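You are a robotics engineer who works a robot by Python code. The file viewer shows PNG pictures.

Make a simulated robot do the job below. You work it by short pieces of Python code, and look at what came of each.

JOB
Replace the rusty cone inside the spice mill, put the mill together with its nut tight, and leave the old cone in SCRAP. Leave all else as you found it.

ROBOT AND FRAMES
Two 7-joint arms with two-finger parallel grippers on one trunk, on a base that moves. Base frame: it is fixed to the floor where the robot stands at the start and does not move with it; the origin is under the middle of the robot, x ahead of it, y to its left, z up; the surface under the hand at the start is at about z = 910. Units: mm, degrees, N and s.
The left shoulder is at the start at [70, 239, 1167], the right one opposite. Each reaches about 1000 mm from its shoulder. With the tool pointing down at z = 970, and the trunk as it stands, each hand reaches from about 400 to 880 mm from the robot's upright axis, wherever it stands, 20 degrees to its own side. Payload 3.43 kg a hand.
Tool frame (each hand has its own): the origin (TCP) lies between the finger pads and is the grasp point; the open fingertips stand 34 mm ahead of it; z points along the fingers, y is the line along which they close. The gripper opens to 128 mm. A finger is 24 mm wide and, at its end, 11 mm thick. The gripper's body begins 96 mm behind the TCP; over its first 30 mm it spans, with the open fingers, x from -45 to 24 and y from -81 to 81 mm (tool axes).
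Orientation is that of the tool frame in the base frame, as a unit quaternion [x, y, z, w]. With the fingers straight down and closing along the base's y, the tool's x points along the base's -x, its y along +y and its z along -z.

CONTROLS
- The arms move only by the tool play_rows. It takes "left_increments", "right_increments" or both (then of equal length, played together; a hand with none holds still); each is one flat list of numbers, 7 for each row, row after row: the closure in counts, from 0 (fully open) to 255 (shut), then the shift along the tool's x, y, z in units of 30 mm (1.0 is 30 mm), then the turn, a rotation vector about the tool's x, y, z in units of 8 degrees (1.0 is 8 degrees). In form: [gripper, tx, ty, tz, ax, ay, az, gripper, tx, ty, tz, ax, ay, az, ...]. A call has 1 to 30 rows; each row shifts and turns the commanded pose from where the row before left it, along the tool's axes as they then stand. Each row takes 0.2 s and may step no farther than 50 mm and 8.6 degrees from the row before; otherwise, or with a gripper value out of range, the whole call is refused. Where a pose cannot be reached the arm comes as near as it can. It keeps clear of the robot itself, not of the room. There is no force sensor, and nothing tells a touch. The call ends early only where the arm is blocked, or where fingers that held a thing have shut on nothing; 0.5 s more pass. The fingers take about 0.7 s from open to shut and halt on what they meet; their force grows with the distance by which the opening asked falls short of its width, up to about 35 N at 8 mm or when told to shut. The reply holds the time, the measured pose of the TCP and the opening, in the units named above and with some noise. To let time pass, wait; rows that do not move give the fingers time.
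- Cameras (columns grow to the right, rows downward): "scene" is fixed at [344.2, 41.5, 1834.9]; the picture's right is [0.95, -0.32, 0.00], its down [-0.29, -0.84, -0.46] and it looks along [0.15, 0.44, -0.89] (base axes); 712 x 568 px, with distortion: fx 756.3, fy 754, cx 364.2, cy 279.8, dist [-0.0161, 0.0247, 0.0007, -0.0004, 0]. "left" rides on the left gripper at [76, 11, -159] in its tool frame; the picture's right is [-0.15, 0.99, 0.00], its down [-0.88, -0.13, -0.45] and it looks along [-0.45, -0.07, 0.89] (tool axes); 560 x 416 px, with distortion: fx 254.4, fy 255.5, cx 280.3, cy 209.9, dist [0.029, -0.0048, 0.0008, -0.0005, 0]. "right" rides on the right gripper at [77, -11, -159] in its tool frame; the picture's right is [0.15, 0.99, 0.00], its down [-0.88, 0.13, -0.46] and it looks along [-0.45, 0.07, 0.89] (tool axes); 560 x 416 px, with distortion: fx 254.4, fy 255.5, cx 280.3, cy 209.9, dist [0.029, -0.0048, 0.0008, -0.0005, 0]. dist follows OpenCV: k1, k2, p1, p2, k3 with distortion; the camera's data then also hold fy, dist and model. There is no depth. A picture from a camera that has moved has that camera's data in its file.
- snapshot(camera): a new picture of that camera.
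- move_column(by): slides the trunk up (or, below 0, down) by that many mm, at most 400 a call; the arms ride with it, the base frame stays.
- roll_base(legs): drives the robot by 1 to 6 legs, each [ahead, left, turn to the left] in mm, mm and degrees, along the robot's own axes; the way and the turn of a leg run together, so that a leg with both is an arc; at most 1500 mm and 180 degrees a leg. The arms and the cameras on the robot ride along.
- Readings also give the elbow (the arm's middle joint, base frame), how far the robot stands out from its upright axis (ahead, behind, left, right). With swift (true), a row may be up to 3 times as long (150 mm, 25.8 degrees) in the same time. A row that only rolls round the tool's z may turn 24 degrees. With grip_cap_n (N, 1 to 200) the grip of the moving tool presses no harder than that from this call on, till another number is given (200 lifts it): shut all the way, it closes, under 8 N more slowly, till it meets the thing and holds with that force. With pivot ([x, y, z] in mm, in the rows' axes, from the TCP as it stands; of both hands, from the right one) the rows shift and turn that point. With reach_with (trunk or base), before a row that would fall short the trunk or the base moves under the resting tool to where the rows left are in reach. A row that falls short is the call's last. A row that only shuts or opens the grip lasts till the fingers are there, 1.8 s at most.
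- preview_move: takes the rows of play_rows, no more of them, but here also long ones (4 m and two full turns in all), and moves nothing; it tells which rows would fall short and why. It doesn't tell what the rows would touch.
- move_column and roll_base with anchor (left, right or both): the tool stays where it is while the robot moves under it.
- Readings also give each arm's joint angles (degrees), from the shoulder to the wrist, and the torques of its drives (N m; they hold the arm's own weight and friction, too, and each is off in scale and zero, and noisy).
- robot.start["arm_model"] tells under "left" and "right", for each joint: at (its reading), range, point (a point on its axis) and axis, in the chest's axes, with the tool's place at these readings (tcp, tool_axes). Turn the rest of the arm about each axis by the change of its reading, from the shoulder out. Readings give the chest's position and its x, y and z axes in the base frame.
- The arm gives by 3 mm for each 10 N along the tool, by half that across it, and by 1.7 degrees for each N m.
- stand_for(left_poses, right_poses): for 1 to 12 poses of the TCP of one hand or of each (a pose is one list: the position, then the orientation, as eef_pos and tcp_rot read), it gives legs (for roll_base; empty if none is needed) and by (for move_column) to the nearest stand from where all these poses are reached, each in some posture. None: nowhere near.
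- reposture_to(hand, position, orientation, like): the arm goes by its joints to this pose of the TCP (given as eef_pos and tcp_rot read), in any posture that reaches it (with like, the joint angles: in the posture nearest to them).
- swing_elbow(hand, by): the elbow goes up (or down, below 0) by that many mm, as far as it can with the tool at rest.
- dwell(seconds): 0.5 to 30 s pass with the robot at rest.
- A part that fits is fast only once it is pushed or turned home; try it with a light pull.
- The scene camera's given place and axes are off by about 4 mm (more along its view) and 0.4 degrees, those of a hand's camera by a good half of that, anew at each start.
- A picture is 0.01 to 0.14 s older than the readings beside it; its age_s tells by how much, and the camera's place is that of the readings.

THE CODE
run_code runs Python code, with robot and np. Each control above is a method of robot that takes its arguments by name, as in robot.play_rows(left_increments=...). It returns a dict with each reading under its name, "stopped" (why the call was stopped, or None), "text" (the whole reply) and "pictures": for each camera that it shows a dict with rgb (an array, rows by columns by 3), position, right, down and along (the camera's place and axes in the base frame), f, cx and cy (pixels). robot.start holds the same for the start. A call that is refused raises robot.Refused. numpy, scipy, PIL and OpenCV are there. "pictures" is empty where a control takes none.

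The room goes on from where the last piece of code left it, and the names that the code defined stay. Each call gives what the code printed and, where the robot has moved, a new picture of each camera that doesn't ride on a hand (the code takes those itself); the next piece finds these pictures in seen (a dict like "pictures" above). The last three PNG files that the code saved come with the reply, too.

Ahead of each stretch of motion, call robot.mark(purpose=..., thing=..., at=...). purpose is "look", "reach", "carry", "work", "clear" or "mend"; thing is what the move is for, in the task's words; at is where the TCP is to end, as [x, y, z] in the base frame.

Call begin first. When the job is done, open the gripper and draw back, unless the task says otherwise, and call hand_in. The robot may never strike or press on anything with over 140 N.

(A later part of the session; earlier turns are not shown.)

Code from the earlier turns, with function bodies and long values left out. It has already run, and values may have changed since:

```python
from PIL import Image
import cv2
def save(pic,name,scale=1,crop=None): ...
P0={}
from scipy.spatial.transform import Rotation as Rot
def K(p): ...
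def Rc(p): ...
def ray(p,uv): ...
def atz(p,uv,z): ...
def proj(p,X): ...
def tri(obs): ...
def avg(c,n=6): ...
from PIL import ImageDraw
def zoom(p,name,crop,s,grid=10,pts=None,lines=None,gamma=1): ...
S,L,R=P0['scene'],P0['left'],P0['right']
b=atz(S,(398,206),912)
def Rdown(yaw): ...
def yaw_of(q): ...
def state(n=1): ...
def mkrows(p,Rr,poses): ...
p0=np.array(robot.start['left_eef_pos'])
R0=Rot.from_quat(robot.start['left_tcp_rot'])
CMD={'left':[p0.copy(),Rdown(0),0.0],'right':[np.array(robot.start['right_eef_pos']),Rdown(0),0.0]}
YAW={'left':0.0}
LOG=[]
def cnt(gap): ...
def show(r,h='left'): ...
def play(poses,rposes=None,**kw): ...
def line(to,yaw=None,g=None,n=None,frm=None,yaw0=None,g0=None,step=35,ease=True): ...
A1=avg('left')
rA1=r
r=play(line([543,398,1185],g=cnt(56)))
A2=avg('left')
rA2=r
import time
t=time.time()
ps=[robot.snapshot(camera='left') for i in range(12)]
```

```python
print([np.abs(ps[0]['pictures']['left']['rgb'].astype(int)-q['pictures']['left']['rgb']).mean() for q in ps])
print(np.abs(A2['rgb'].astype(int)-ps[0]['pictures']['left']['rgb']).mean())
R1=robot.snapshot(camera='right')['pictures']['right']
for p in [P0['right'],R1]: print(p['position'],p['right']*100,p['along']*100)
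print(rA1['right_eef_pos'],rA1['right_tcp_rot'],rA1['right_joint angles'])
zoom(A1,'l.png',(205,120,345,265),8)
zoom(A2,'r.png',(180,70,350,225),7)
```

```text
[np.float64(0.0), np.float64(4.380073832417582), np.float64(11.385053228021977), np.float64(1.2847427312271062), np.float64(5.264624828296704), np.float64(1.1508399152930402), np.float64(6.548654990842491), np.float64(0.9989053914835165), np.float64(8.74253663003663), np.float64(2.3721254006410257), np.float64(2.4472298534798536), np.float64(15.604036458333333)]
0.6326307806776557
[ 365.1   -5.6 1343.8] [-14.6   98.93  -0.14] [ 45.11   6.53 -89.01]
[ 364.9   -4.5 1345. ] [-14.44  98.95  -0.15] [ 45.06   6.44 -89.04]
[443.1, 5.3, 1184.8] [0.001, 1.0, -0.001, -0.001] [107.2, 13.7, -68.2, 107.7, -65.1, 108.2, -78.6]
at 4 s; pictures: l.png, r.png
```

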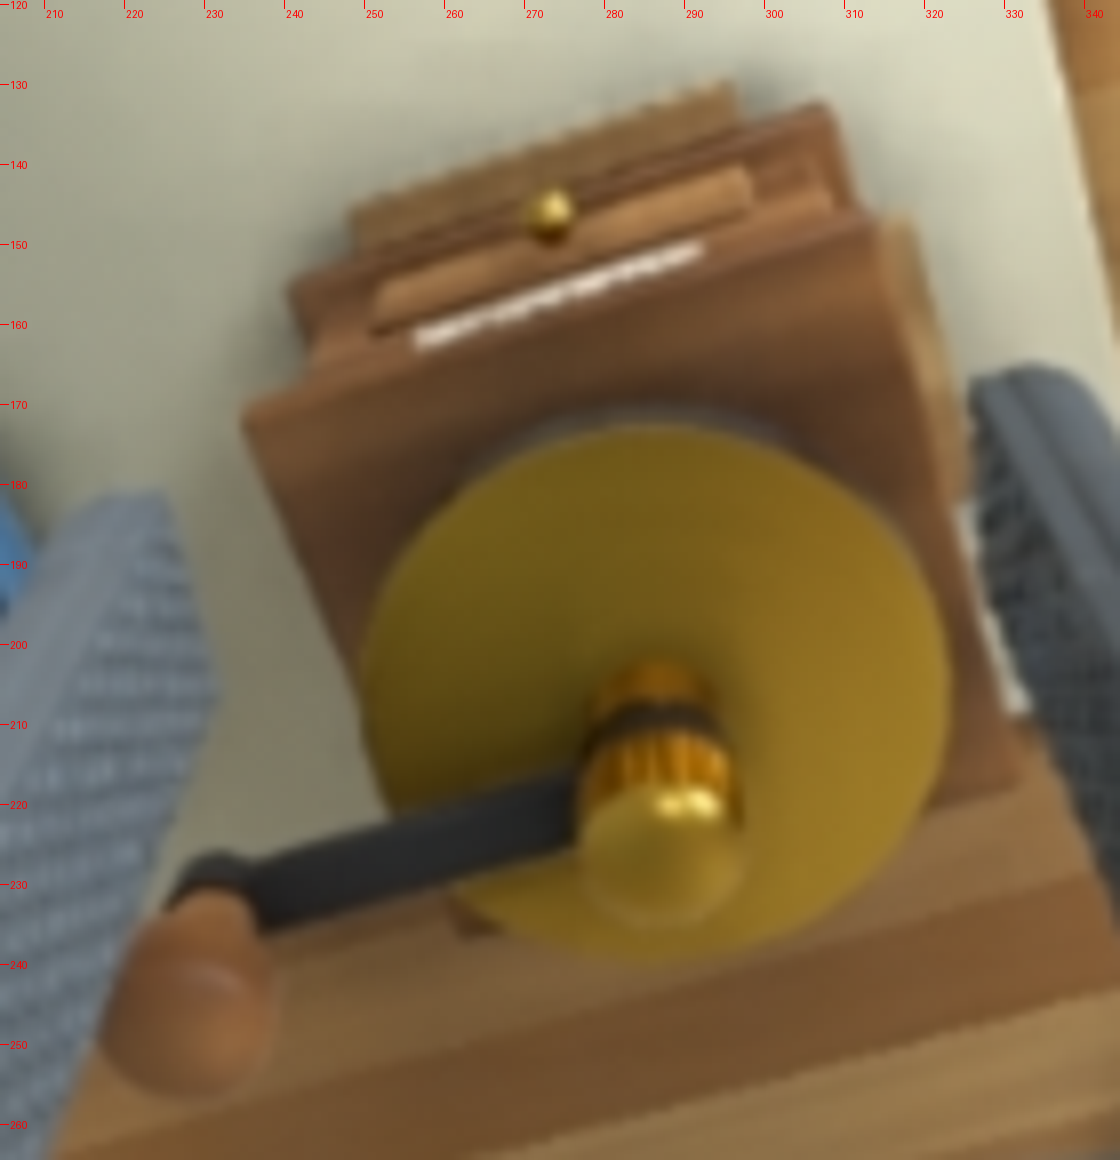

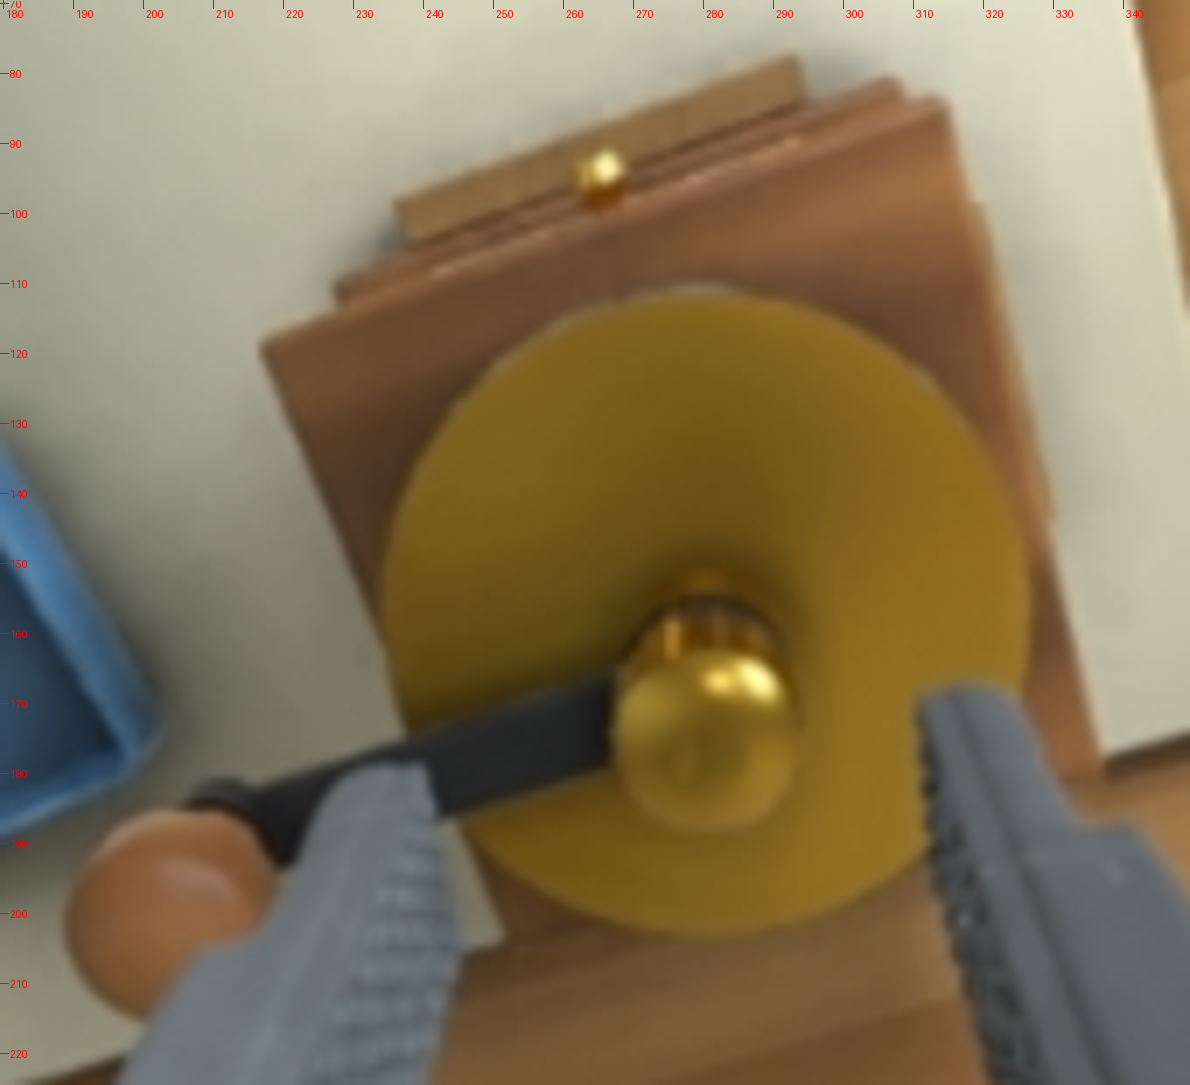

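```python
al=np.array([-0.4513,-0.0665,0.8899]);al/=np.linalg.norm(al)
rt=np.array([al[1],-al[0],0]);rt/=np.linalg.norm(rt); dn=np.cross(al,rt)
print(rt,dn,al)
TC={k:A2[k] for k in ['f','fy','cx','cy','dist']}; TC.update(position=np.array([76,11,-159.]),right=rt,down=dn,along=al)
def fingerlines(T,gap):
    Ls=[]
    for s in [-1,1]:
        Ls.append(proj(T,[[12,s*gap/2,-30],[12,s*gap/2,34],[-12,s*gap/2,34],[-12,s*gap/2,-30]]))
    return Ls
for P,g,n in [(P0['left'],128,'s.png'),(A1,80,'l.png'),(A2,56,'r.png')]:
    print(g,[l[1:3] for l in fingerlines(TC,g)])
    w=int(g*0.63)+25
    zoom(P,n,(277-w,150,277+w,280),6 if g>100 else 8,lines=fingerlines(TC,g))
```

```text
[-0.15  0.99  0.  ] [-0.88 -0.13 -0.46] [-0.45 -0.07  0.89]
128 [array([[199.76, 182.54],
       [207.97, 208.93]]), array([[360.26, 159.77],
       [360.34, 188.44]])]
80 [array([[228.93, 178.45],
       [235.7 , 205.2 ]]), array([[329.04, 164.25],
       [330.75, 192.42]])]
56 [array([[243.64, 176.39],
       [249.67, 203.33]]), array([[313.67, 166.45],
       [316.17, 194.38]])]
at 4 s; pictures: s.png, l.png, r.png
```

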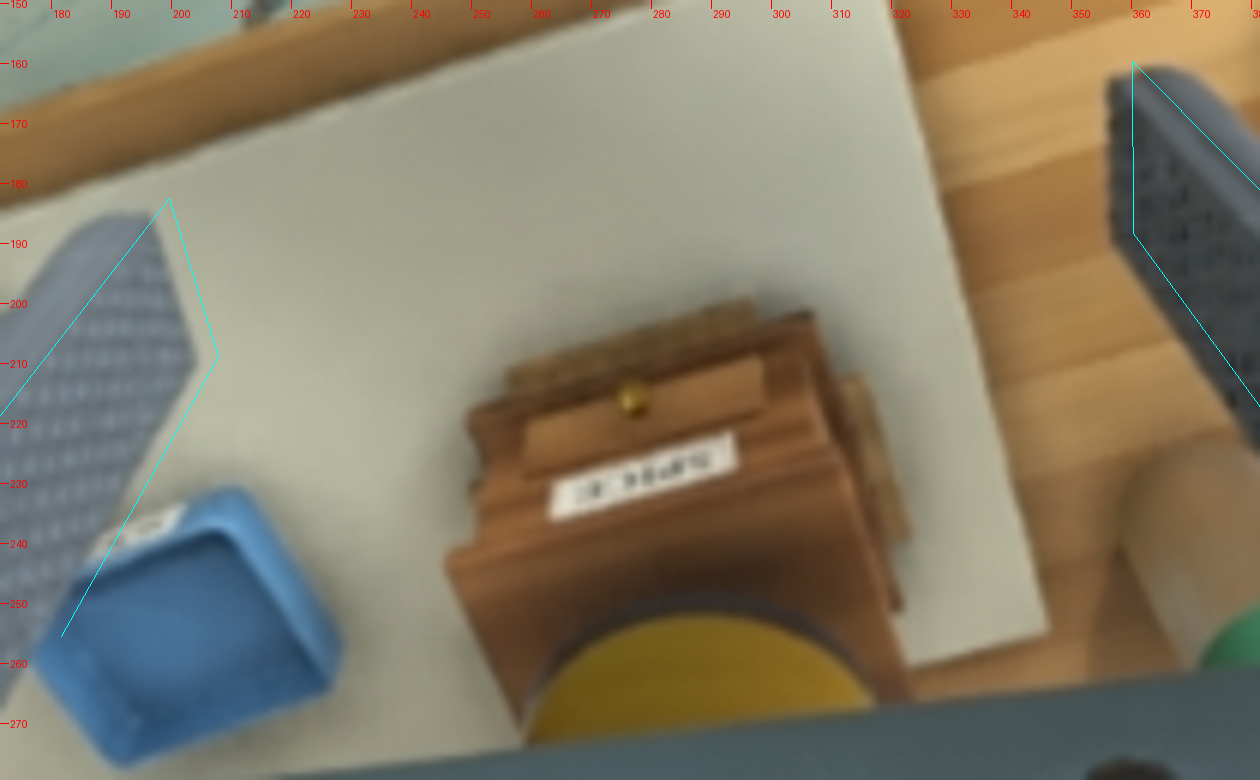

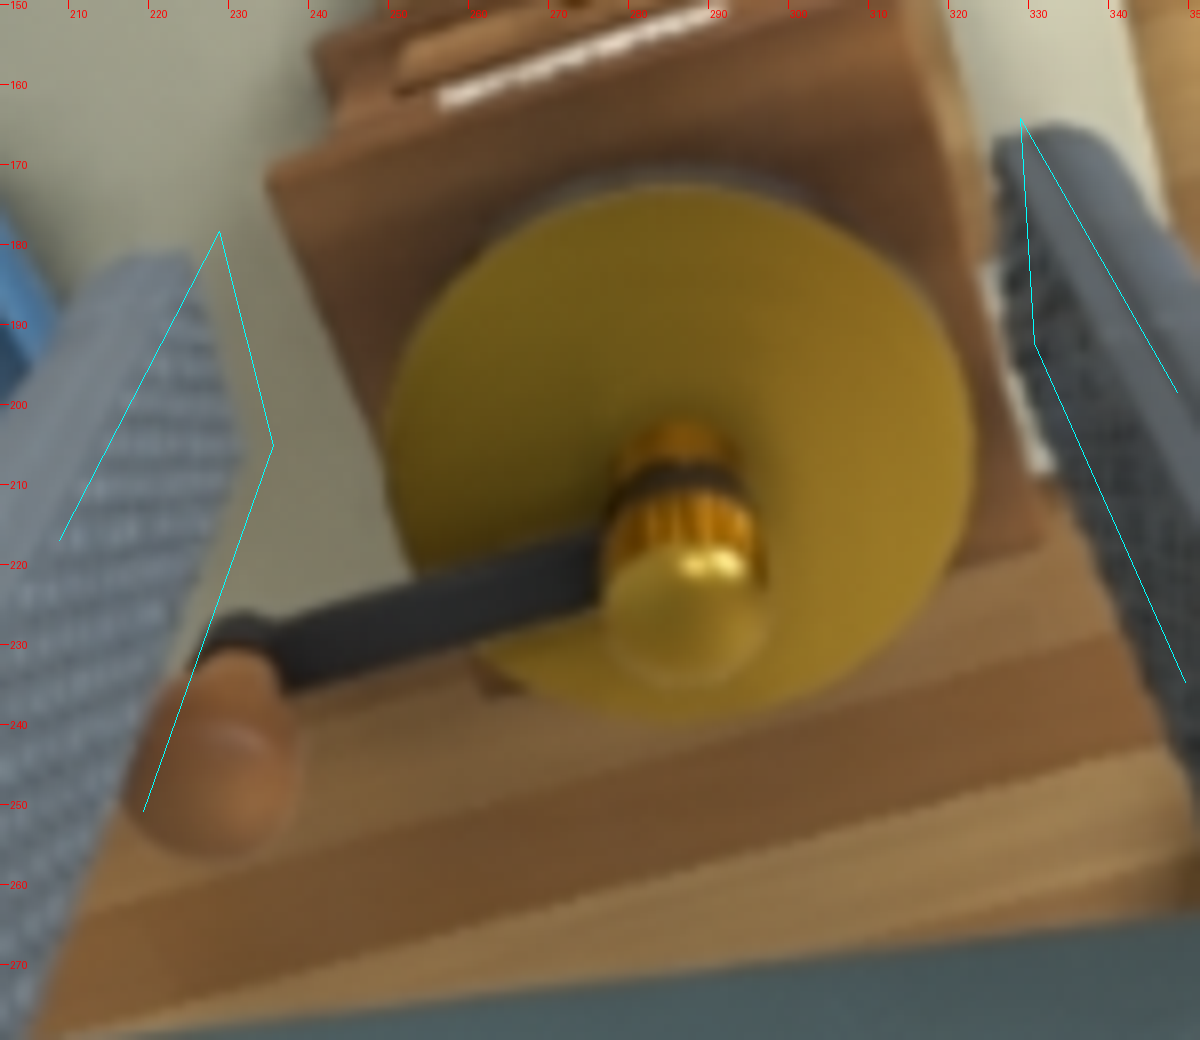

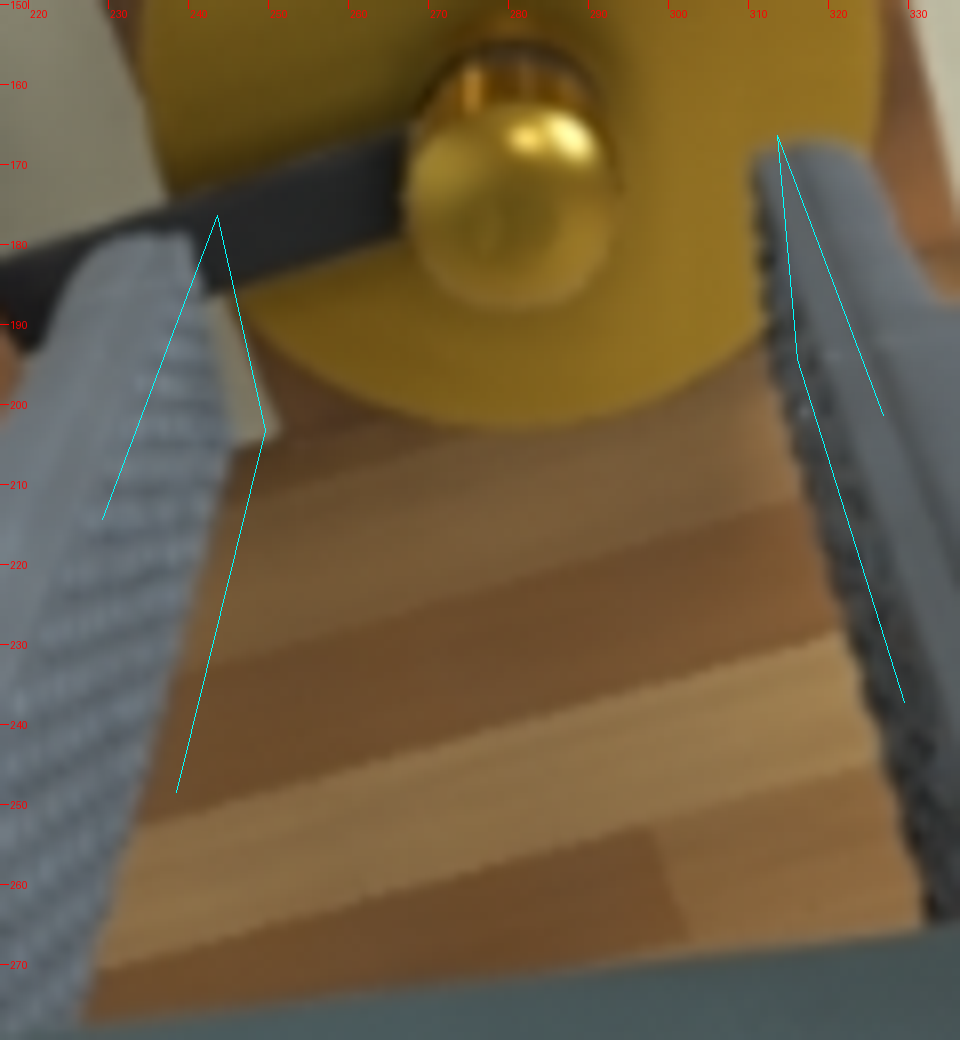

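```python
from scipy.optimize import least_squares
from scipy import ndimage as ndi
from matplotlib.path import Path as MPath
```

```text
Traceback (most recent call last):
  File "code9", line 4, in <module>
    from matplotlib.path import Path as MPath
ModuleNotFoundError: No module named 'matplotlib'
at 4 s; pictures: none, as the robot has not moved
```

```python
from scipy.optimize import least_squares
from scipy import ndimage as ndi
def rv(v): return cv2.Rodrigues(np.radians(np.array(v,float)))[0]
def fproj(c,X):
    Xc=(np.atleast_2d(X)-c['position'])@np.array([c['right'],c['down'],c['along']]).T
    x=Xc[:,0]/Xc[:,2];y=Xc[:,1]/Xc[:,2];k1,k2,p1,p2,k3=c['dist'];r2=x*x+y*y;f=1+k1*r2+k2*r2*r2
    return np.c_[c['f']*(x*f+2*p1*x*y+p2*(r2+2*x*x))+c['cx'],c['fy']*(y*f+p1*(r2+2*y*y)+2*p2*x*y)+c['cy']]
M0=np.array([rt,dn,al]); T0=np.array([76,11,-159.])
PAR={'mount':np.array([-1,3,0,0,0,0.]),'scene':np.zeros(6),'mat':np.array([525,279,917,10.,281,459]),
     'mill':np.array([543,398,10.]),'top':np.array([1018,62.5]),'lid':np.array([1068,53.]),'fing':np.array([11.,12.]),
     'cone':np.array([443.75,160.7,961.6]),'dknob':np.array([478.7,386.5,961.])}
PRI={'mount':(np.zeros(6),np.array([2.2,2.2,2.5,.25,.25,.25])),'scene':(np.zeros(6),np.array([4,4,7,.4,.4,.4])),'fing':(np.array([11,12.]),np.array([1,.3]))}
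VIEWS={}
def addview(name,pic,kind,r=None,lid=True,cone=True,pts=None,gap=None):
    v=dict(pic=pic,kind=kind,lid=lid,pts=pts or {},edges=[],masks=[])
    if kind=='left':
        Rt=Rc(pic).T@M0; pt=pic['position']-Rt@T0
        Rr=Rot.from_quat(r['left_tcp_rot']).as_matrix(); pr=np.array(r['left_eef_pos'])
        v['R']=Rot.from_matrix([Rt,Rr]).mean().as_matrix(); v['p']=(pt+pr)/2; v['gap']=gap or r['left_finger_gap']; v['r']=r
        v['cmd']=CMD['left'][0].copy(); v['cyaw']=YAW['left']
        PAR[name]=np.zeros(6);PRI[name]=(np.zeros(6),np.array([.6,.6,.6,.09,.09,.09]))
    if kind=='right':
        PAR[name]=np.zeros(6);PRI[name]=(np.zeros(6),np.array([2.4,2.4,2.6,.27,.27,.27]))
    VIEWS[name]=v
def toolpose(name,P=None):
    P=P or PAR;v=VIEWS[name];e=P[name]; return v['p']+e[:3],rv(e[3:])@v['R']
def mk(pic,pos,M):
    c=dict(pic);c.update(position=pos,right=M[0],down=M[1],along=M[2]);return c
def toolcam(P=None,pic=None):
    P=P or PAR;m=P['mount']; return mk(pic or A2,T0+m[:3],M0@rv(m[3:]).T)
def cam(name,P=None):
    P=P or PAR;v=VIEWS[name];pic=v['pic']
    if v['kind']=='left':
        p,Rm=toolpose(name,P);m=P['mount']
        return mk(pic,p+Rm@(T0+m[:3]),M0@rv(m[3:]).T@Rm.T)
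    e=P['scene'] if v['kind']=='scene' else P[name]
    if 'Rc' not in v: v['Rc']=Rc(pic)
    return mk(pic,pic['position']+e[:3],v['Rc']@rv(e[3:]).T)
def scam(pic): 
    c=cam('S0'); c['rgb']=pic['rgb']; return c
def rectedge(cx,cy,z,yaw,a,b,k,t):
    C=np.array([[-a,-b],[a,-b],[a,b],[-a,b],[-a,-b]]);q=C[k]+np.outer(t,C[k+1]-C[k]);c,s=np.cos(np.radians(yaw)),np.sin(np.radians(yaw))
    return np.c_[cx+c*q[:,0]-s*q[:,1],cy+s*q[:,0]+c*q[:,1],np.full(len(t),z)]
def circ(x,y,z,r,t=None):
    if t is None:t=np.linspace(0,1,61)
    return np.c_[x+r*np.cos(2*np.pi*t),y+r*np.sin(2*np.pi*t),np.full(len(t),z)]
def curve(cn,t,P,v):
    k=cn[1]
    if cn[0]=='mat': m=P['mat'];return rectedge(m[0],m[1],m[2],m[3],m[4]/2,m[5]/2,k,t)
    m=P[v.get('mill','mill')]
    if cn[0]=='top': return rectedge(m[0],m[1],P['top'][0],m[2],P['top'][1],P['top'][1],k,t)
    if cn[0]=='lid': return circ(m[0],m[1],P['lid'][0],P['lid'][1],t)
    if cn[0]=='ftip': w=P['fing'][0]; return np.c_[w*(1-2*t),np.full(len(t),k*v['gap']/2),np.full(len(t),34.)]
    if cn[0]=='ffar': w=P['fing']; return np.c_[-(w[0]+(w[1]-w[0])*t),np.full(len(t),k*v['gap']/2),34-70*t]
def findedge(img,uv,n,w=3,tang=1.0):
    s=np.arange(-w-1,w+1.01,0.25);tg=np.c_[-n[:,1],n[:,0]]
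    prof=0
    for o in [-tang,0,tang]:
        q=uv[:,None,:]+s[None,:,None]*n[:,None,:]+o*tg[:,None,:]
        prof=prof+np.stack([ndi.map_coordinates(img[...,c],[q[...,1],q[...,0]],order=3,prefilter=False,mode='nearest') for c in range(3)],-1)/3
    g=np.linalg.norm(prof[:,4:]-prof[:,:-4],axis=-1);ss=s[2:-2]
    i=np.clip(g.argmax(1),1,g.shape[1]-2);a=np.arange(len(i))
    d=0.5*(g[a,i-1]-g[a,i+1])/(g[a,i-1]-2*g[a,i]+g[a,i+1]-1e-9)
    off=ss[i]+np.clip(d,-1,1)*.25
    return uv+off[:,None]*n,g[a,i],np.abs(off)<w
def hullmask(shape,uv,dil=0):
    m=np.zeros(shape,np.uint8);cv2.fillConvexPoly(m,cv2.convexHull(np.clip(np.round(uv),-3000,3000).astype(np.int32)),1)
    if dil: m=cv2.dilate(m,np.ones((2*dil+1,2*dil+1),np.uint8))
    return m>0
def gripmask(gap):
    T=toolcam();sh=(416,560)
    m=hullmask(sh,np.array([[0,385],[28,350],[78,296],[468,251],[520,297],[560,350],[560,416],[0,416]]),4)
    for s in [-1,1]:
        m|=hullmask(sh,fproj(T,np.array([[x,s*(gap/2+y),z] for x in(-13,13) for y,z in[(0,35),(12,35),(20,0),(24,-96),(0,-96)]])),3)
    return m
def detect(name,w=3):
    v=VIEWS[name];c=cam(name);img=v['pic']['rgb'].astype(float);sh=img.shape[:2];P=PAR;m=P['mill']
    base=np.zeros(sh,bool)
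    if v['kind']=='left': base|=gripmask(v['gap'])
    for poly in v['masks']: base|=hullmask(sh,np.array(poly),2)
    lidm=hullmask(sh,fproj(c,np.r_[circ(m[0],m[1],1068,54),circ(m[0],m[1],1055,53)]),3)
    millm=hullmask(sh,fproj(c,np.vstack([rectedge(m[0],m[1],z,m[2],a,a,k,np.array([0.])) for k in range(4) for z,a in[(917,78),(1020,63)]])),4)
    crk=hullmask(sh,fproj(c,np.r_[circ(m[0],m[1],1088,13),circ(557,320,1088,11)]),3)|hullmask(sh,fproj(c,np.r_[circ(557,320,1090,12),circ(557,320,1140,16)]),3)|hullmask(sh,fproj(c,np.r_[circ(m[0],m[1],1080,13),circ(m[0],m[1],1122,14)]),2)
    if not v.get('crank',True): crk[:]=False
    cs=[(('mat',k),60,base|lidm|millm|crk) for k in range(4) if not(k==3 and name in('L0','R0'))]+[(('top',k),24,base|lidm|crk) for k in range(4)]
    if v['lid']: cs.append((('lid',0),80,base|crk))
    if v['kind']=='left' and v.get('fingers',False): cs+=[((a,s),n,np.zeros(sh,bool)) for a,n in[('ftip',6),('ffar',14)] for s in(-1,1)]
    v['edges']=[]
    for cn,n,mask in cs:
        t=np.linspace(.06,.94,n) if cn[0]!='lid' else np.arange(n)/n
        if cn[0]=='ftip': t=np.linspace(.2,.8,n)
        cc=toolcam() if cn[0][0]=='f' else c
        X=curve(cn,t,P,v)
        if cn[0]=='top':
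            out=X.mean(0)[:2]-m[:2]
            if (c['position'][:2]-X.mean(0)[:2])@out>0: continue
        uv=fproj(cc,X);d=fproj(cc,curve(cn,t+1e-3,P,v))-uv;d/=np.linalg.norm(d,axis=1)[:,None];nn=np.c_[-d[:,1],d[:,0]]
        ok=(uv[:,0]>5)&(uv[:,0]<sh[1]-6)&(uv[:,1]>5)&(uv[:,1]<sh[0]-6)
        ii=np.round(uv).astype(int);ok[ok]&=~mask[ii[ok,1],ii[ok,0]]
        if ok.sum()<2: continue
        q,g,good=findedge(img,uv[ok],nn[ok],w);good&=g>7
        if good.sum()>1: v['edges'].append((cn,t[ok][good],q[good],nn[ok][good]))
def vres(name,P):
    v=VIEWS[name];c=cam(name,P);out=[np.zeros(0)]
    for cn,t,q,n in v['edges']:
        cc=toolcam(P) if cn[0][0]=='f' else c
        out.append(((fproj(cc,curve(cn,t,P,v))-q)*n).sum(1))
    for k,uv in v['pts'].items(): out.append(2*(fproj(c,P[k])[0]-uv))
    return np.concatenate(out)
def solve(keys=None,names=None,fs=0.3):
    keys=keys or list(PAR);names=names or list(VIEWS)
    def un(x):
        P=dict(PAR);i=0
        for k in keys:P[k]=x[i:i+len(PAR[k])];i+=len(PAR[k])
        return P
    def f(x):
        P=un(x);e=np.concatenate([vres(n,P) for n in names])
        e=np.sign(e)*fs*np.sqrt(np.log1p((e/fs)**2))/0.55
        return np.concatenate([e]+[(P[k]-PRI[k][0])/PRI[k][1] for k in keys if k in PRI])
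    s=least_squares(f,np.concatenate([PAR[k] for k in keys]),method='lm',x_scale='jac',max_nfev=3000);PAR.update(un(s.x))
    sd=np.sqrt(np.diag(np.linalg.pinv(s.jac.T@s.jac))); return un(sd)
addview('S0',S,'scene',pts={'cone':(413.9,524.9),'dknob':(376.3,338)});VIEWS['S0']['masks']=[[(455,545),(535,545),(535,568),(455,568)]]
addview('R0',R,'right',pts={'cone':(381.8,154.9),'dknob':(510,195)});VIEWS['R0']['masks']=[[(360,183),(352,210),(395,290),(485,300),(405,210)],[(0,250),(80,250),(560,300),(560,416),(0,416)]]
addview('L0',L,'left',robot.start,pts={'dknob':(277.3,216.2)})
addview('A1',A1,'left',rA1,pts={'dknob':(273.4,146.5),'cone':(133.8,145.3)})
addview('A2',A2,'left',rA2,pts={'dknob':(265.3,95),'cone':(95.8,92.6)})
VIEWS['L0']['cmd']=p0;VIEWS['A1']['cmd']=np.array([460,404,1228.])
for n in ['L0','A1','A2']:VIEWS[n]['fingers']=True
t=time.time()
for w,fs in [(5,2),(3,.7),(2,.3)]:
    for n in VIEWS: detect(n,w)
    sd=solve(fs=fs)
print(time.time()-t)
for k in PAR: print(k,PAR[k],sd[k])
for n in VIEWS: e=vres(n,PAR);print(n,len(e),np.median(np.abs(e)),e[-4:]/2)
def overlay(n,fn,crop=None,s=2):
    v=VIEWS[n];c=cam(n);Ls=[];pts=[]
    for cn,t,q,nn in v['edges']:
        Ls.append(fproj(toolcam() if cn[0][0]=='f' else c,curve(cn,np.linspace(0,1,50),PAR,v)));pts+=list(q)
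    zoom(v['pic'],fn,crop or (0,0,)+v['pic']['rgb'].shape[1::-1],s,50,pts=pts,lines=Ls)
overlay('S0','s.png',(250,200,660,568),3);overlay('A1','l.png',(50,20,400,280),3);overlay('A2','r.png',(0,0,400,280),3)
```

```text
7.620841979980469
mount [ 0.68  2.24 -0.12 -0.2   0.05 -0.05] [0.4  0.34 0.4  0.08 0.09 0.1 ]
scene [ 0.38  1.26 -3.41 -0.13 -0.1  -0.14] [1.99 2.06 2.04 0.12 0.13 0.12]
mat [526.92 279.01 917.18   9.83 282.97 464.01] [0.92 0.78 1.85 0.11 1.1  1.7 ]
mill [547.09 399.72   9.76] [0.81 0.47 0.24]
top [1016.16   62.91] [1.67 0.35]
lid [1061.44   53.6 ] [1.26 0.2 ]
fing [11.43 11.94] [0.47 0.29]
cone [445.51 159.83 959.42] [0.83 1.05 1.68]
dknob [481.02 388.71 954.24] [0.78 0.59 1.78]
R0 [ 1.92 -0.71 -1.29  0.01  0.16 -0.1 ] [1.33 1.69 1.31 0.17 0.15 0.12]
L0 [-0.13  0.23  0.26  0.03  0.    0.03] [0.53 0.47 0.47 0.06 0.08 0.07]
A1 [ 0.02  0.07 -0.74  0.02 -0.01 -0.02] [0.42 0.4  0.42 0.06 0.07 0.06]
A2 [-0.02 -0.29  0.58 -0.07  0.    0.01] [0.49 0.42 0.43 0.06 0.07 0.06]
S0 206 0.078201913572359 [-0.05 -0.02 -0.58 -0.02]
R0 108 0.039178895740338976 [-0.29  0.05  0.01 -0.01]
L0 151 0.08050251286921575 [-0.02 -0.04 -0.1  -0.36]
A1 273 0.07752211824122902 [-0.32  0.03  0.02  0.27]
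A2 289 0.06677427433923103 [ 0.08  0.06 -0.01 -0.29]
at 4 s; pictures: s.png, l.png, r.png
```

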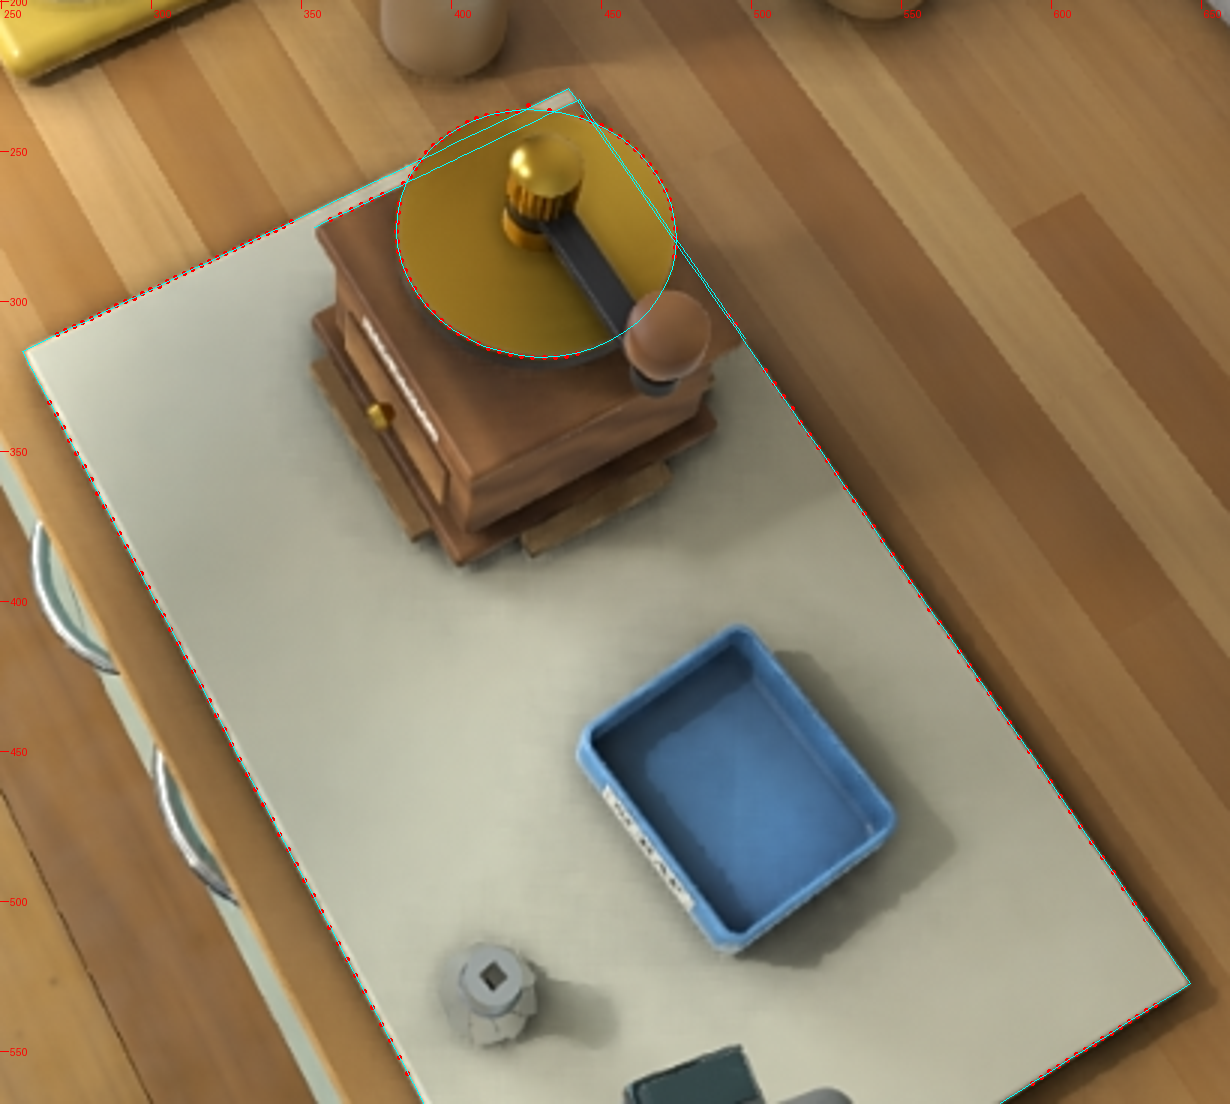

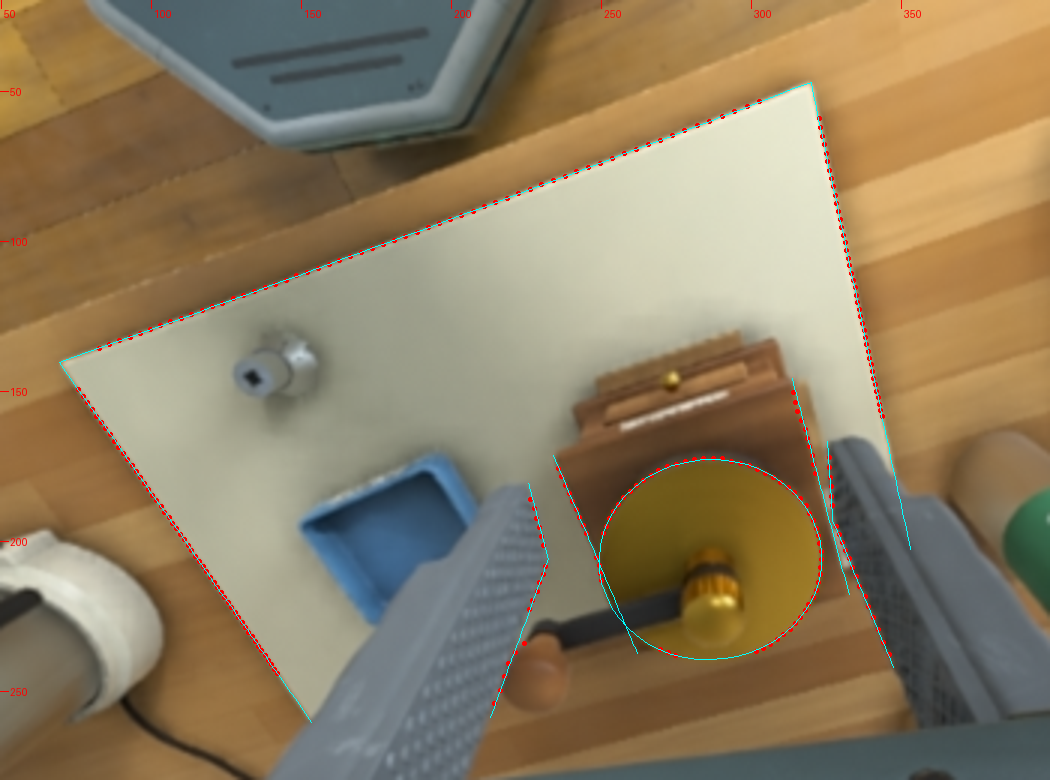

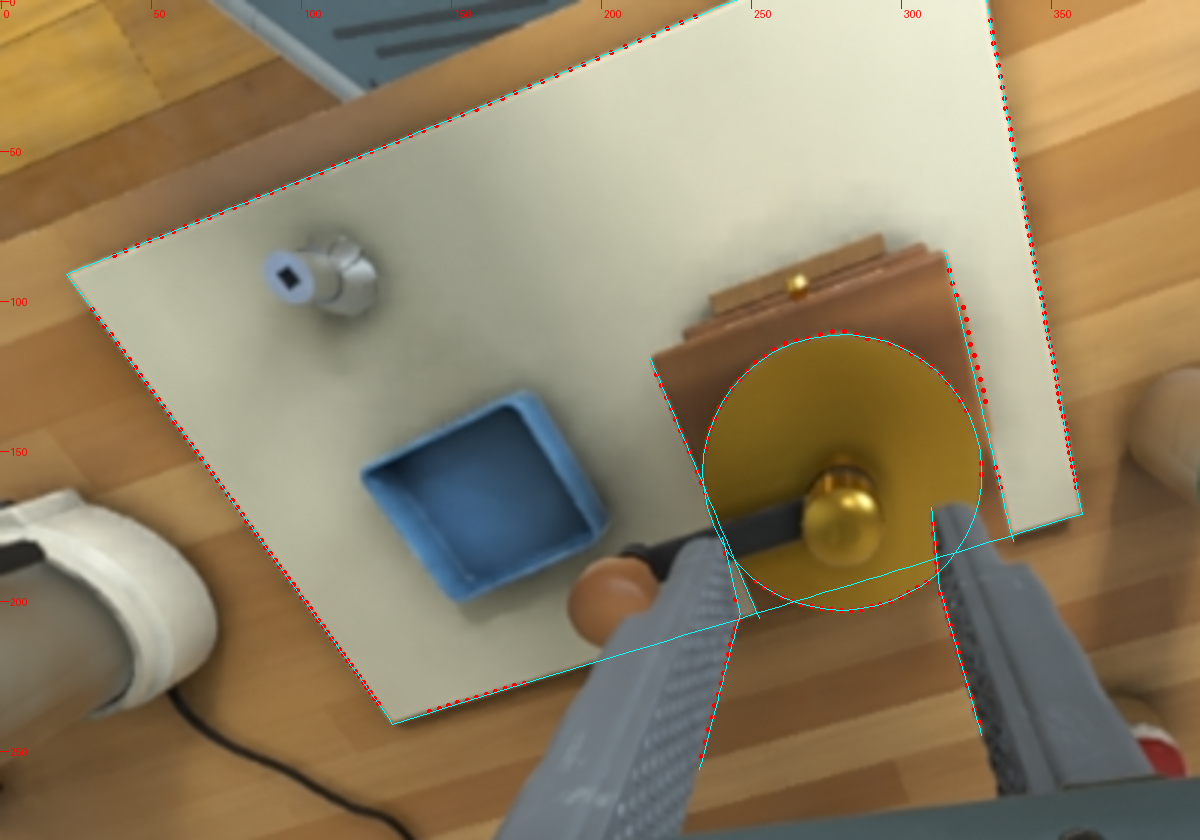

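```python
for n in ['L0','A1','A2']:
    p,Rm=toolpose(n);print(n,p,p-VIEWS[n]['cmd'],np.degrees(Rm[:2,2]),yaw_of(Rot.from_matrix(Rm).as_quat()))
def cylhit(c,uv,r,ax=None):
    ax=PAR['mill'][:2] if ax is None else np.array(ax)
    o,d=ray(c,uv);oo=o[:2]-ax;a=d[:2]@d[:2];b=oo@d[:2];cc=oo@oo-r*r;D=b*b-a*cc
    t=(-b-np.sqrt(max(D,0)))/a;return o+t*d
def sideview(c,fn,ax=None,z0=1040,z1=1150,w=30,off=0,s=8,gamma=.7):
    # resample onto a vertical plane facing the camera, 'off' mm in front of the axis
    ax=PAR['mill'][:2] if ax is None else np.array(ax)
    n=c['position'][:2]-ax;n/=np.linalg.norm(n);tt=np.array([-n[1],n[0]])
    U,Z=np.meshgrid(np.arange(-w,w,1/s),np.arange(z1,z0,-1/s))
    O=np.sqrt(np.maximum(off**2-U**2,0))
    X=np.c_[ax[0]+U.ravel()*tt[0]+O.ravel()*n[0],ax[1]+U.ravel()*tt[1]+O.ravel()*n[1],Z.ravel()]
    uv=fproj(c,X).reshape(U.shape+(2,)).astype(np.float32)
    a=cv2.remap(c['rgb'],uv[...,0],uv[...,1],cv2.INTER_CUBIC);a=(255*(a/255.)**gamma).astype(np.uint8)
    im=Image.fromarray(a);d=ImageDraw.Draw(im)
    for z in range(int(np.ceil(z0/5)*5),int(z1),5): y=(z1-z)*s;d.line([0,y,12,y],fill='red');d.text((14,y-5),str(z),fill='red');d.line([w*s-3,y,w*s+3,y],fill='cyan')
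    for u in range(-w,w,5): x=(u+w)*s;d.line([x,0,x,8],fill='red');d.text((x,8),str(u),fill='red')
    if fn: im.save(fn)
    return im
def hcat(ims,fn):
    o=Image.new('RGB',(sum(i.width for i in ims),max(i.height for i in ims)));x=0
    for i in ims:o.paste(i,(x,0));x+=i.width
    o.save(fn)
hcat([sideview(cam(n),None,off=12.5,w=25) for n in ['S0','A1','A2']],'s.png')
hcat([sideview(cam(n),None,off=0,w=25,z1=1170) for n in ['S0','A1','A2']],'l.png')
print(tri([(cam('S0'),(472,310)),(cam('R0'),(538,308)),(cam('A1'),(228,247)),(cam('A2'),(204.5,201))]))
print(tri([(cam('S0'),(431.5,254)),(cam('A1'),(287,226.5)),(cam('A2'),(280.3,175.5))]))
```

```text
L0 [ 317.44  415.87 1245.97] [0.44 0.57 0.87] [-0.03 -0.08] 0.008570320582219558
A1 [ 458.88  400.35 1231.58] [-1.12 -3.65  3.58] [-0.1   0.13] 0.05905226930703374
A2 [ 541.22  397.21 1190.63] [-1.78 -0.79  5.63] [-0.21  0.19] 0.0046558931003384246
(array([ 559.  ,  321.67, 1123.37]), [array([-1.1, -1.8]), array([-1.7, -0.6]), array([-0.2, -0.3]), array([-1. ,  0.9])])
(array([ 546.33,  399.44, 1114.29]), [array([-0. ,  0.1]), array([0.1, 0.1]), array([-0., -0.])])
at 4 s; pictures: s.png, l.png
```

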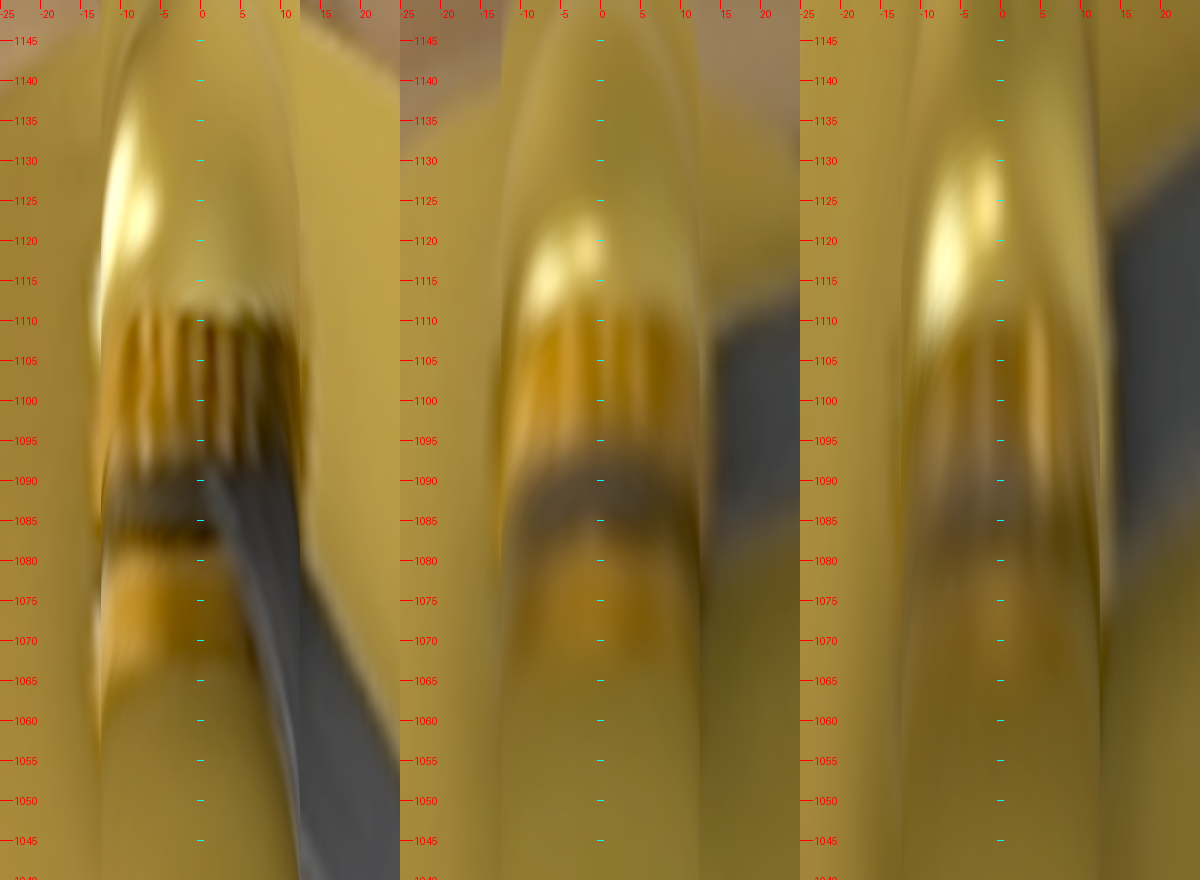

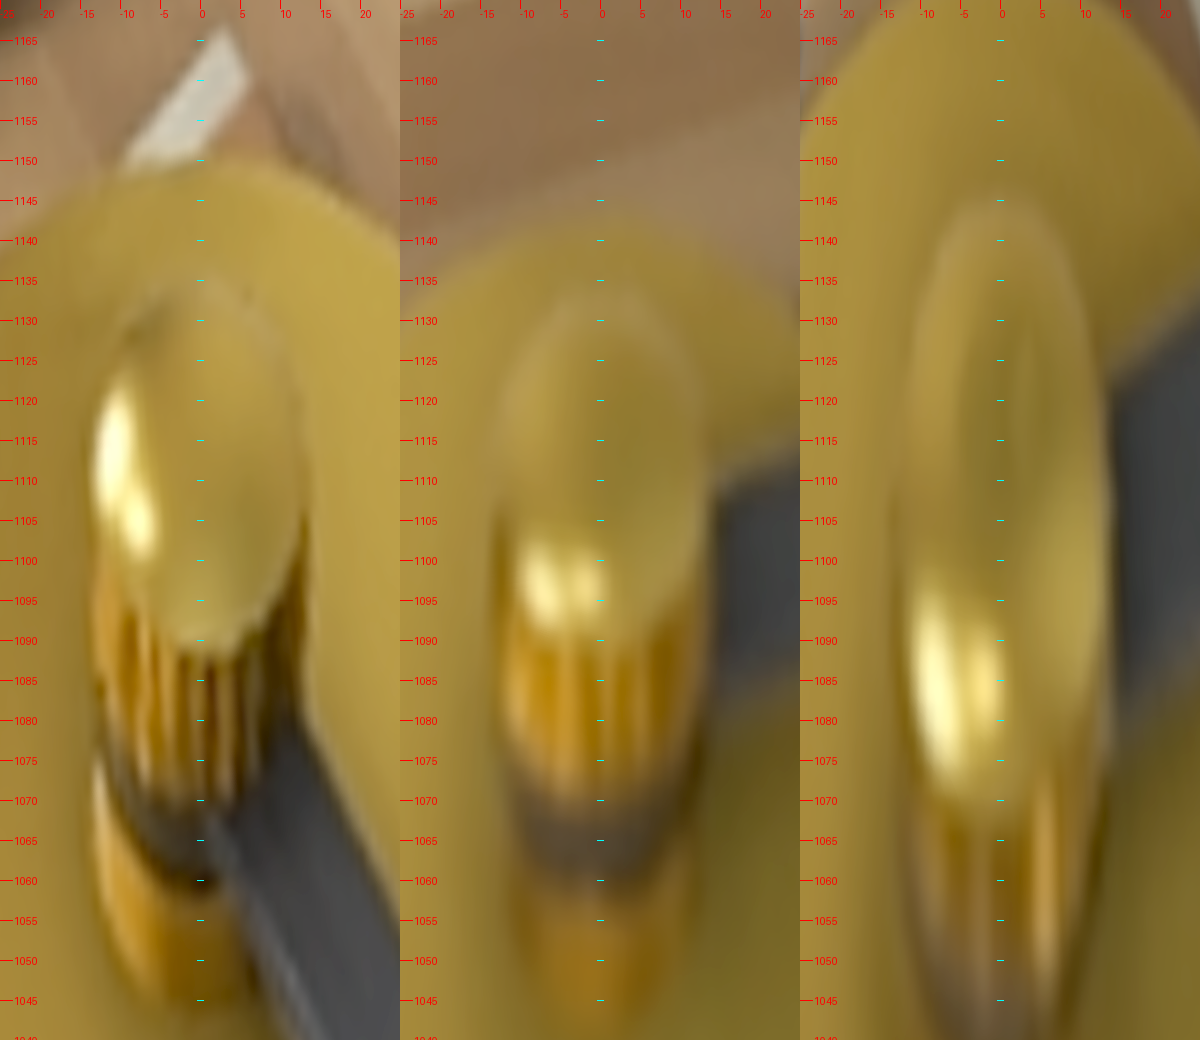

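```python
CMD['left'][1]=Rdown(0)*(R0.inv()*Rdown(0))
OFF=toolpose('A2')[0]-CMD['left'][0]
def look(name,r,lid=True,crank=True,masks=None,n=3,full=False,fingers=False,quiet=False):
    pic=avg('left',n); addview(name,pic,'left',r,lid=lid); v=VIEWS[name]; v['crank']=crank; v['fingers']=fingers
    if masks: v['masks']=masks
    for w,fs in [(4,1),(2,.3)]:
        detect(name,w); solve([name],[name],fs)
    if full: solve()
    p,Rm=toolpose(name);e=vres(name,PAR)
    print(name,'tool',p,'off',p-v['cmd'],'tip',p+34*Rm[:,2],'tilt',np.degrees(Rm[:2,2]),'yaw %.2f'%yaw_of(Rot.from_matrix(Rm).as_quat()),'corr',PAR[name],len(e),np.median(np.abs(e)) if len(e) else None)
    return pic
robot.mark(purpose='reach',thing='nut',at=[546.7,399.6,1130])
r=play(line(np.array([546.7,399.6,1140])-OFF,yaw=-15,g=cnt(44),n=4))
A3=look('A3',r)
zoom(A3,'l.png',(180,90,380,270),5)
```

```text
t 4.9 stop None pos [546.4, 398.7, 1138.5] cmd [ 548.48  400.39 1134.37] yaw -14.70 tilt [-0.01 -0.11] gap 44.2
   j [-30.7, 130.8, 35.9, 101.4, -56.8, 81.7, -162.7] tq [16.89, 10.47, 8.04, -5.68, -0.05, -0.08, 0.07] elbow [242.3, 552.5, 1407.7] chest [4.1, 3.0, 1167.6]
A3 tool [ 547.94  399.04 1138.  ] off [-0.55 -1.36  3.63] tip [ 547.9   399.06 1104.  ] tilt [-0.06  0.05] yaw -14.70 corr [0.65 0.02 0.15 0.12 0.05 0.03] 240 0.0561766815258777
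at 5 s; pictures: scene, l.png
```

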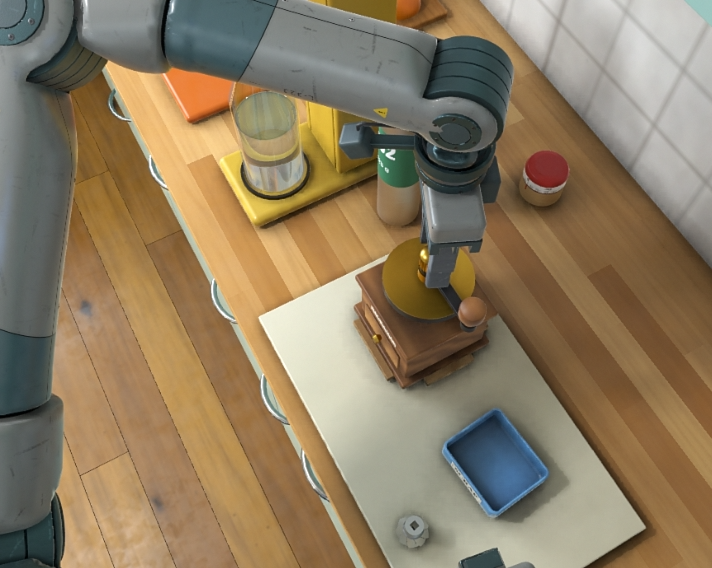

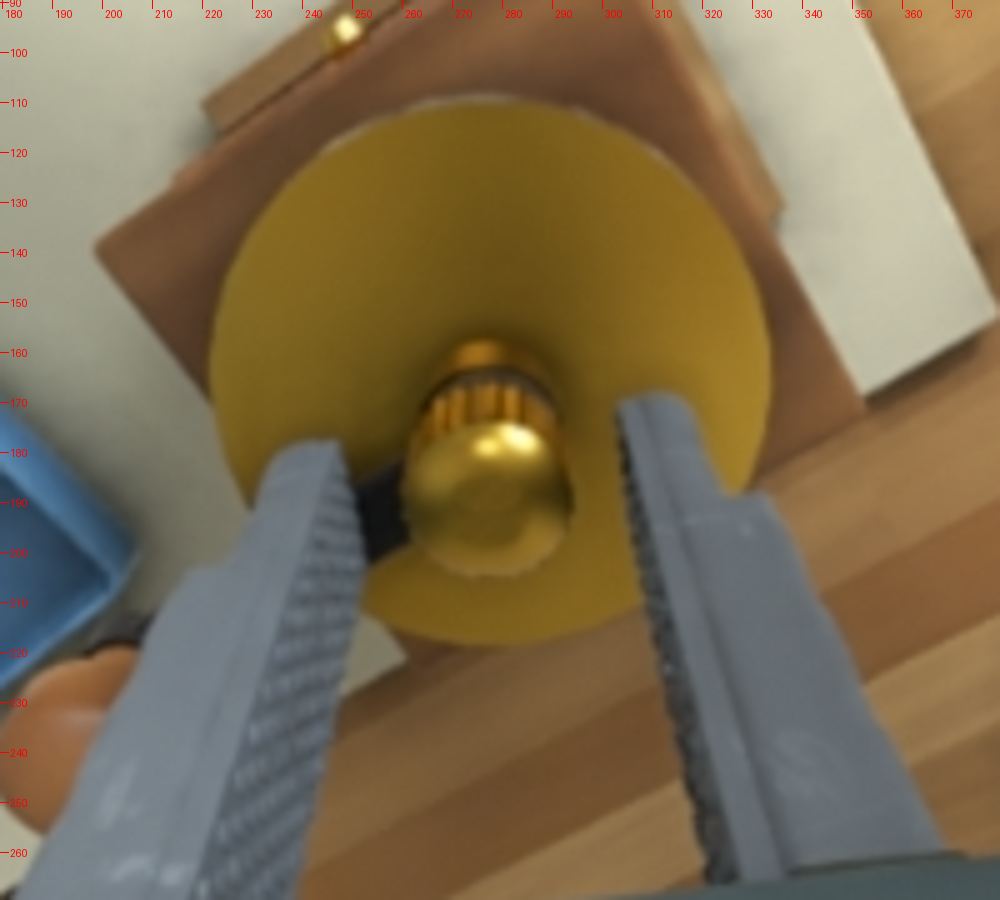

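```python
sd=solve()
for k in ['mount','mill','mat','lid','top']: print(k,PAR[k],sd[k])
def rel(d,**k): return line(CMD['left'][0]+np.array(d,float),**k)
def grip(g,poses=None):
    if poses: return poses+[(g,poses[-1][1],poses[-1][2])]
    return [(g,CMD['left'][0],CMD['left'][1])]
d=np.r_[PAR['mill'][:2],1130.3]-toolpose('A3')[0];print(d)
r=play(grip(255,rel(d,g=cnt(36),n=2)))
A4=look('A4',r)
zoom(A4,'l.png',(180,90,380,270),5)
```

```text
mount [ 0.54  2.18 -0.22 -0.21  0.11 -0.06] [0.38 0.3  0.39 0.07 0.08 0.1 ]
mill [546.65 399.74   9.77] [0.65 0.38 0.18]
mat [526.4  279.05 917.41   9.83 282.73 463.71] [0.73 0.65 1.52 0.1  0.94 1.46]
lid [1061.53   53.56] [1.04 0.17]
top [1016.     63.03] [1.36 0.27]
[-1.    0.7  -7.65]
t 6.2 stop None pos [545.1, 398.4, 1130.7] cmd [ 547.48  401.09 1126.73] yaw -14.70 tilt [ 0.1  -0.13] gap 25.9
   j [-31.0, 130.4, 35.5, 102.1, -57.4, 80.9, -162.4] tq [16.66, 11.0, 8.15, -4.49, 0.75, 0.01, 0.11] elbow [243.8, 553.1, 1406.3] chest [4.1, 3.2, 1167.6]
A4 tool [ 546.47  400.02 1130.11] off [-1.01 -1.08  3.39] tip [ 546.49  399.98 1096.11] tilt [ 0.03 -0.06] yaw -14.80 corr [ 0.69  0.75 -0.95  0.03 -0.02 -0.06] 238 0.05387500289846839
at 6 s; pictures: scene, l.png
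```

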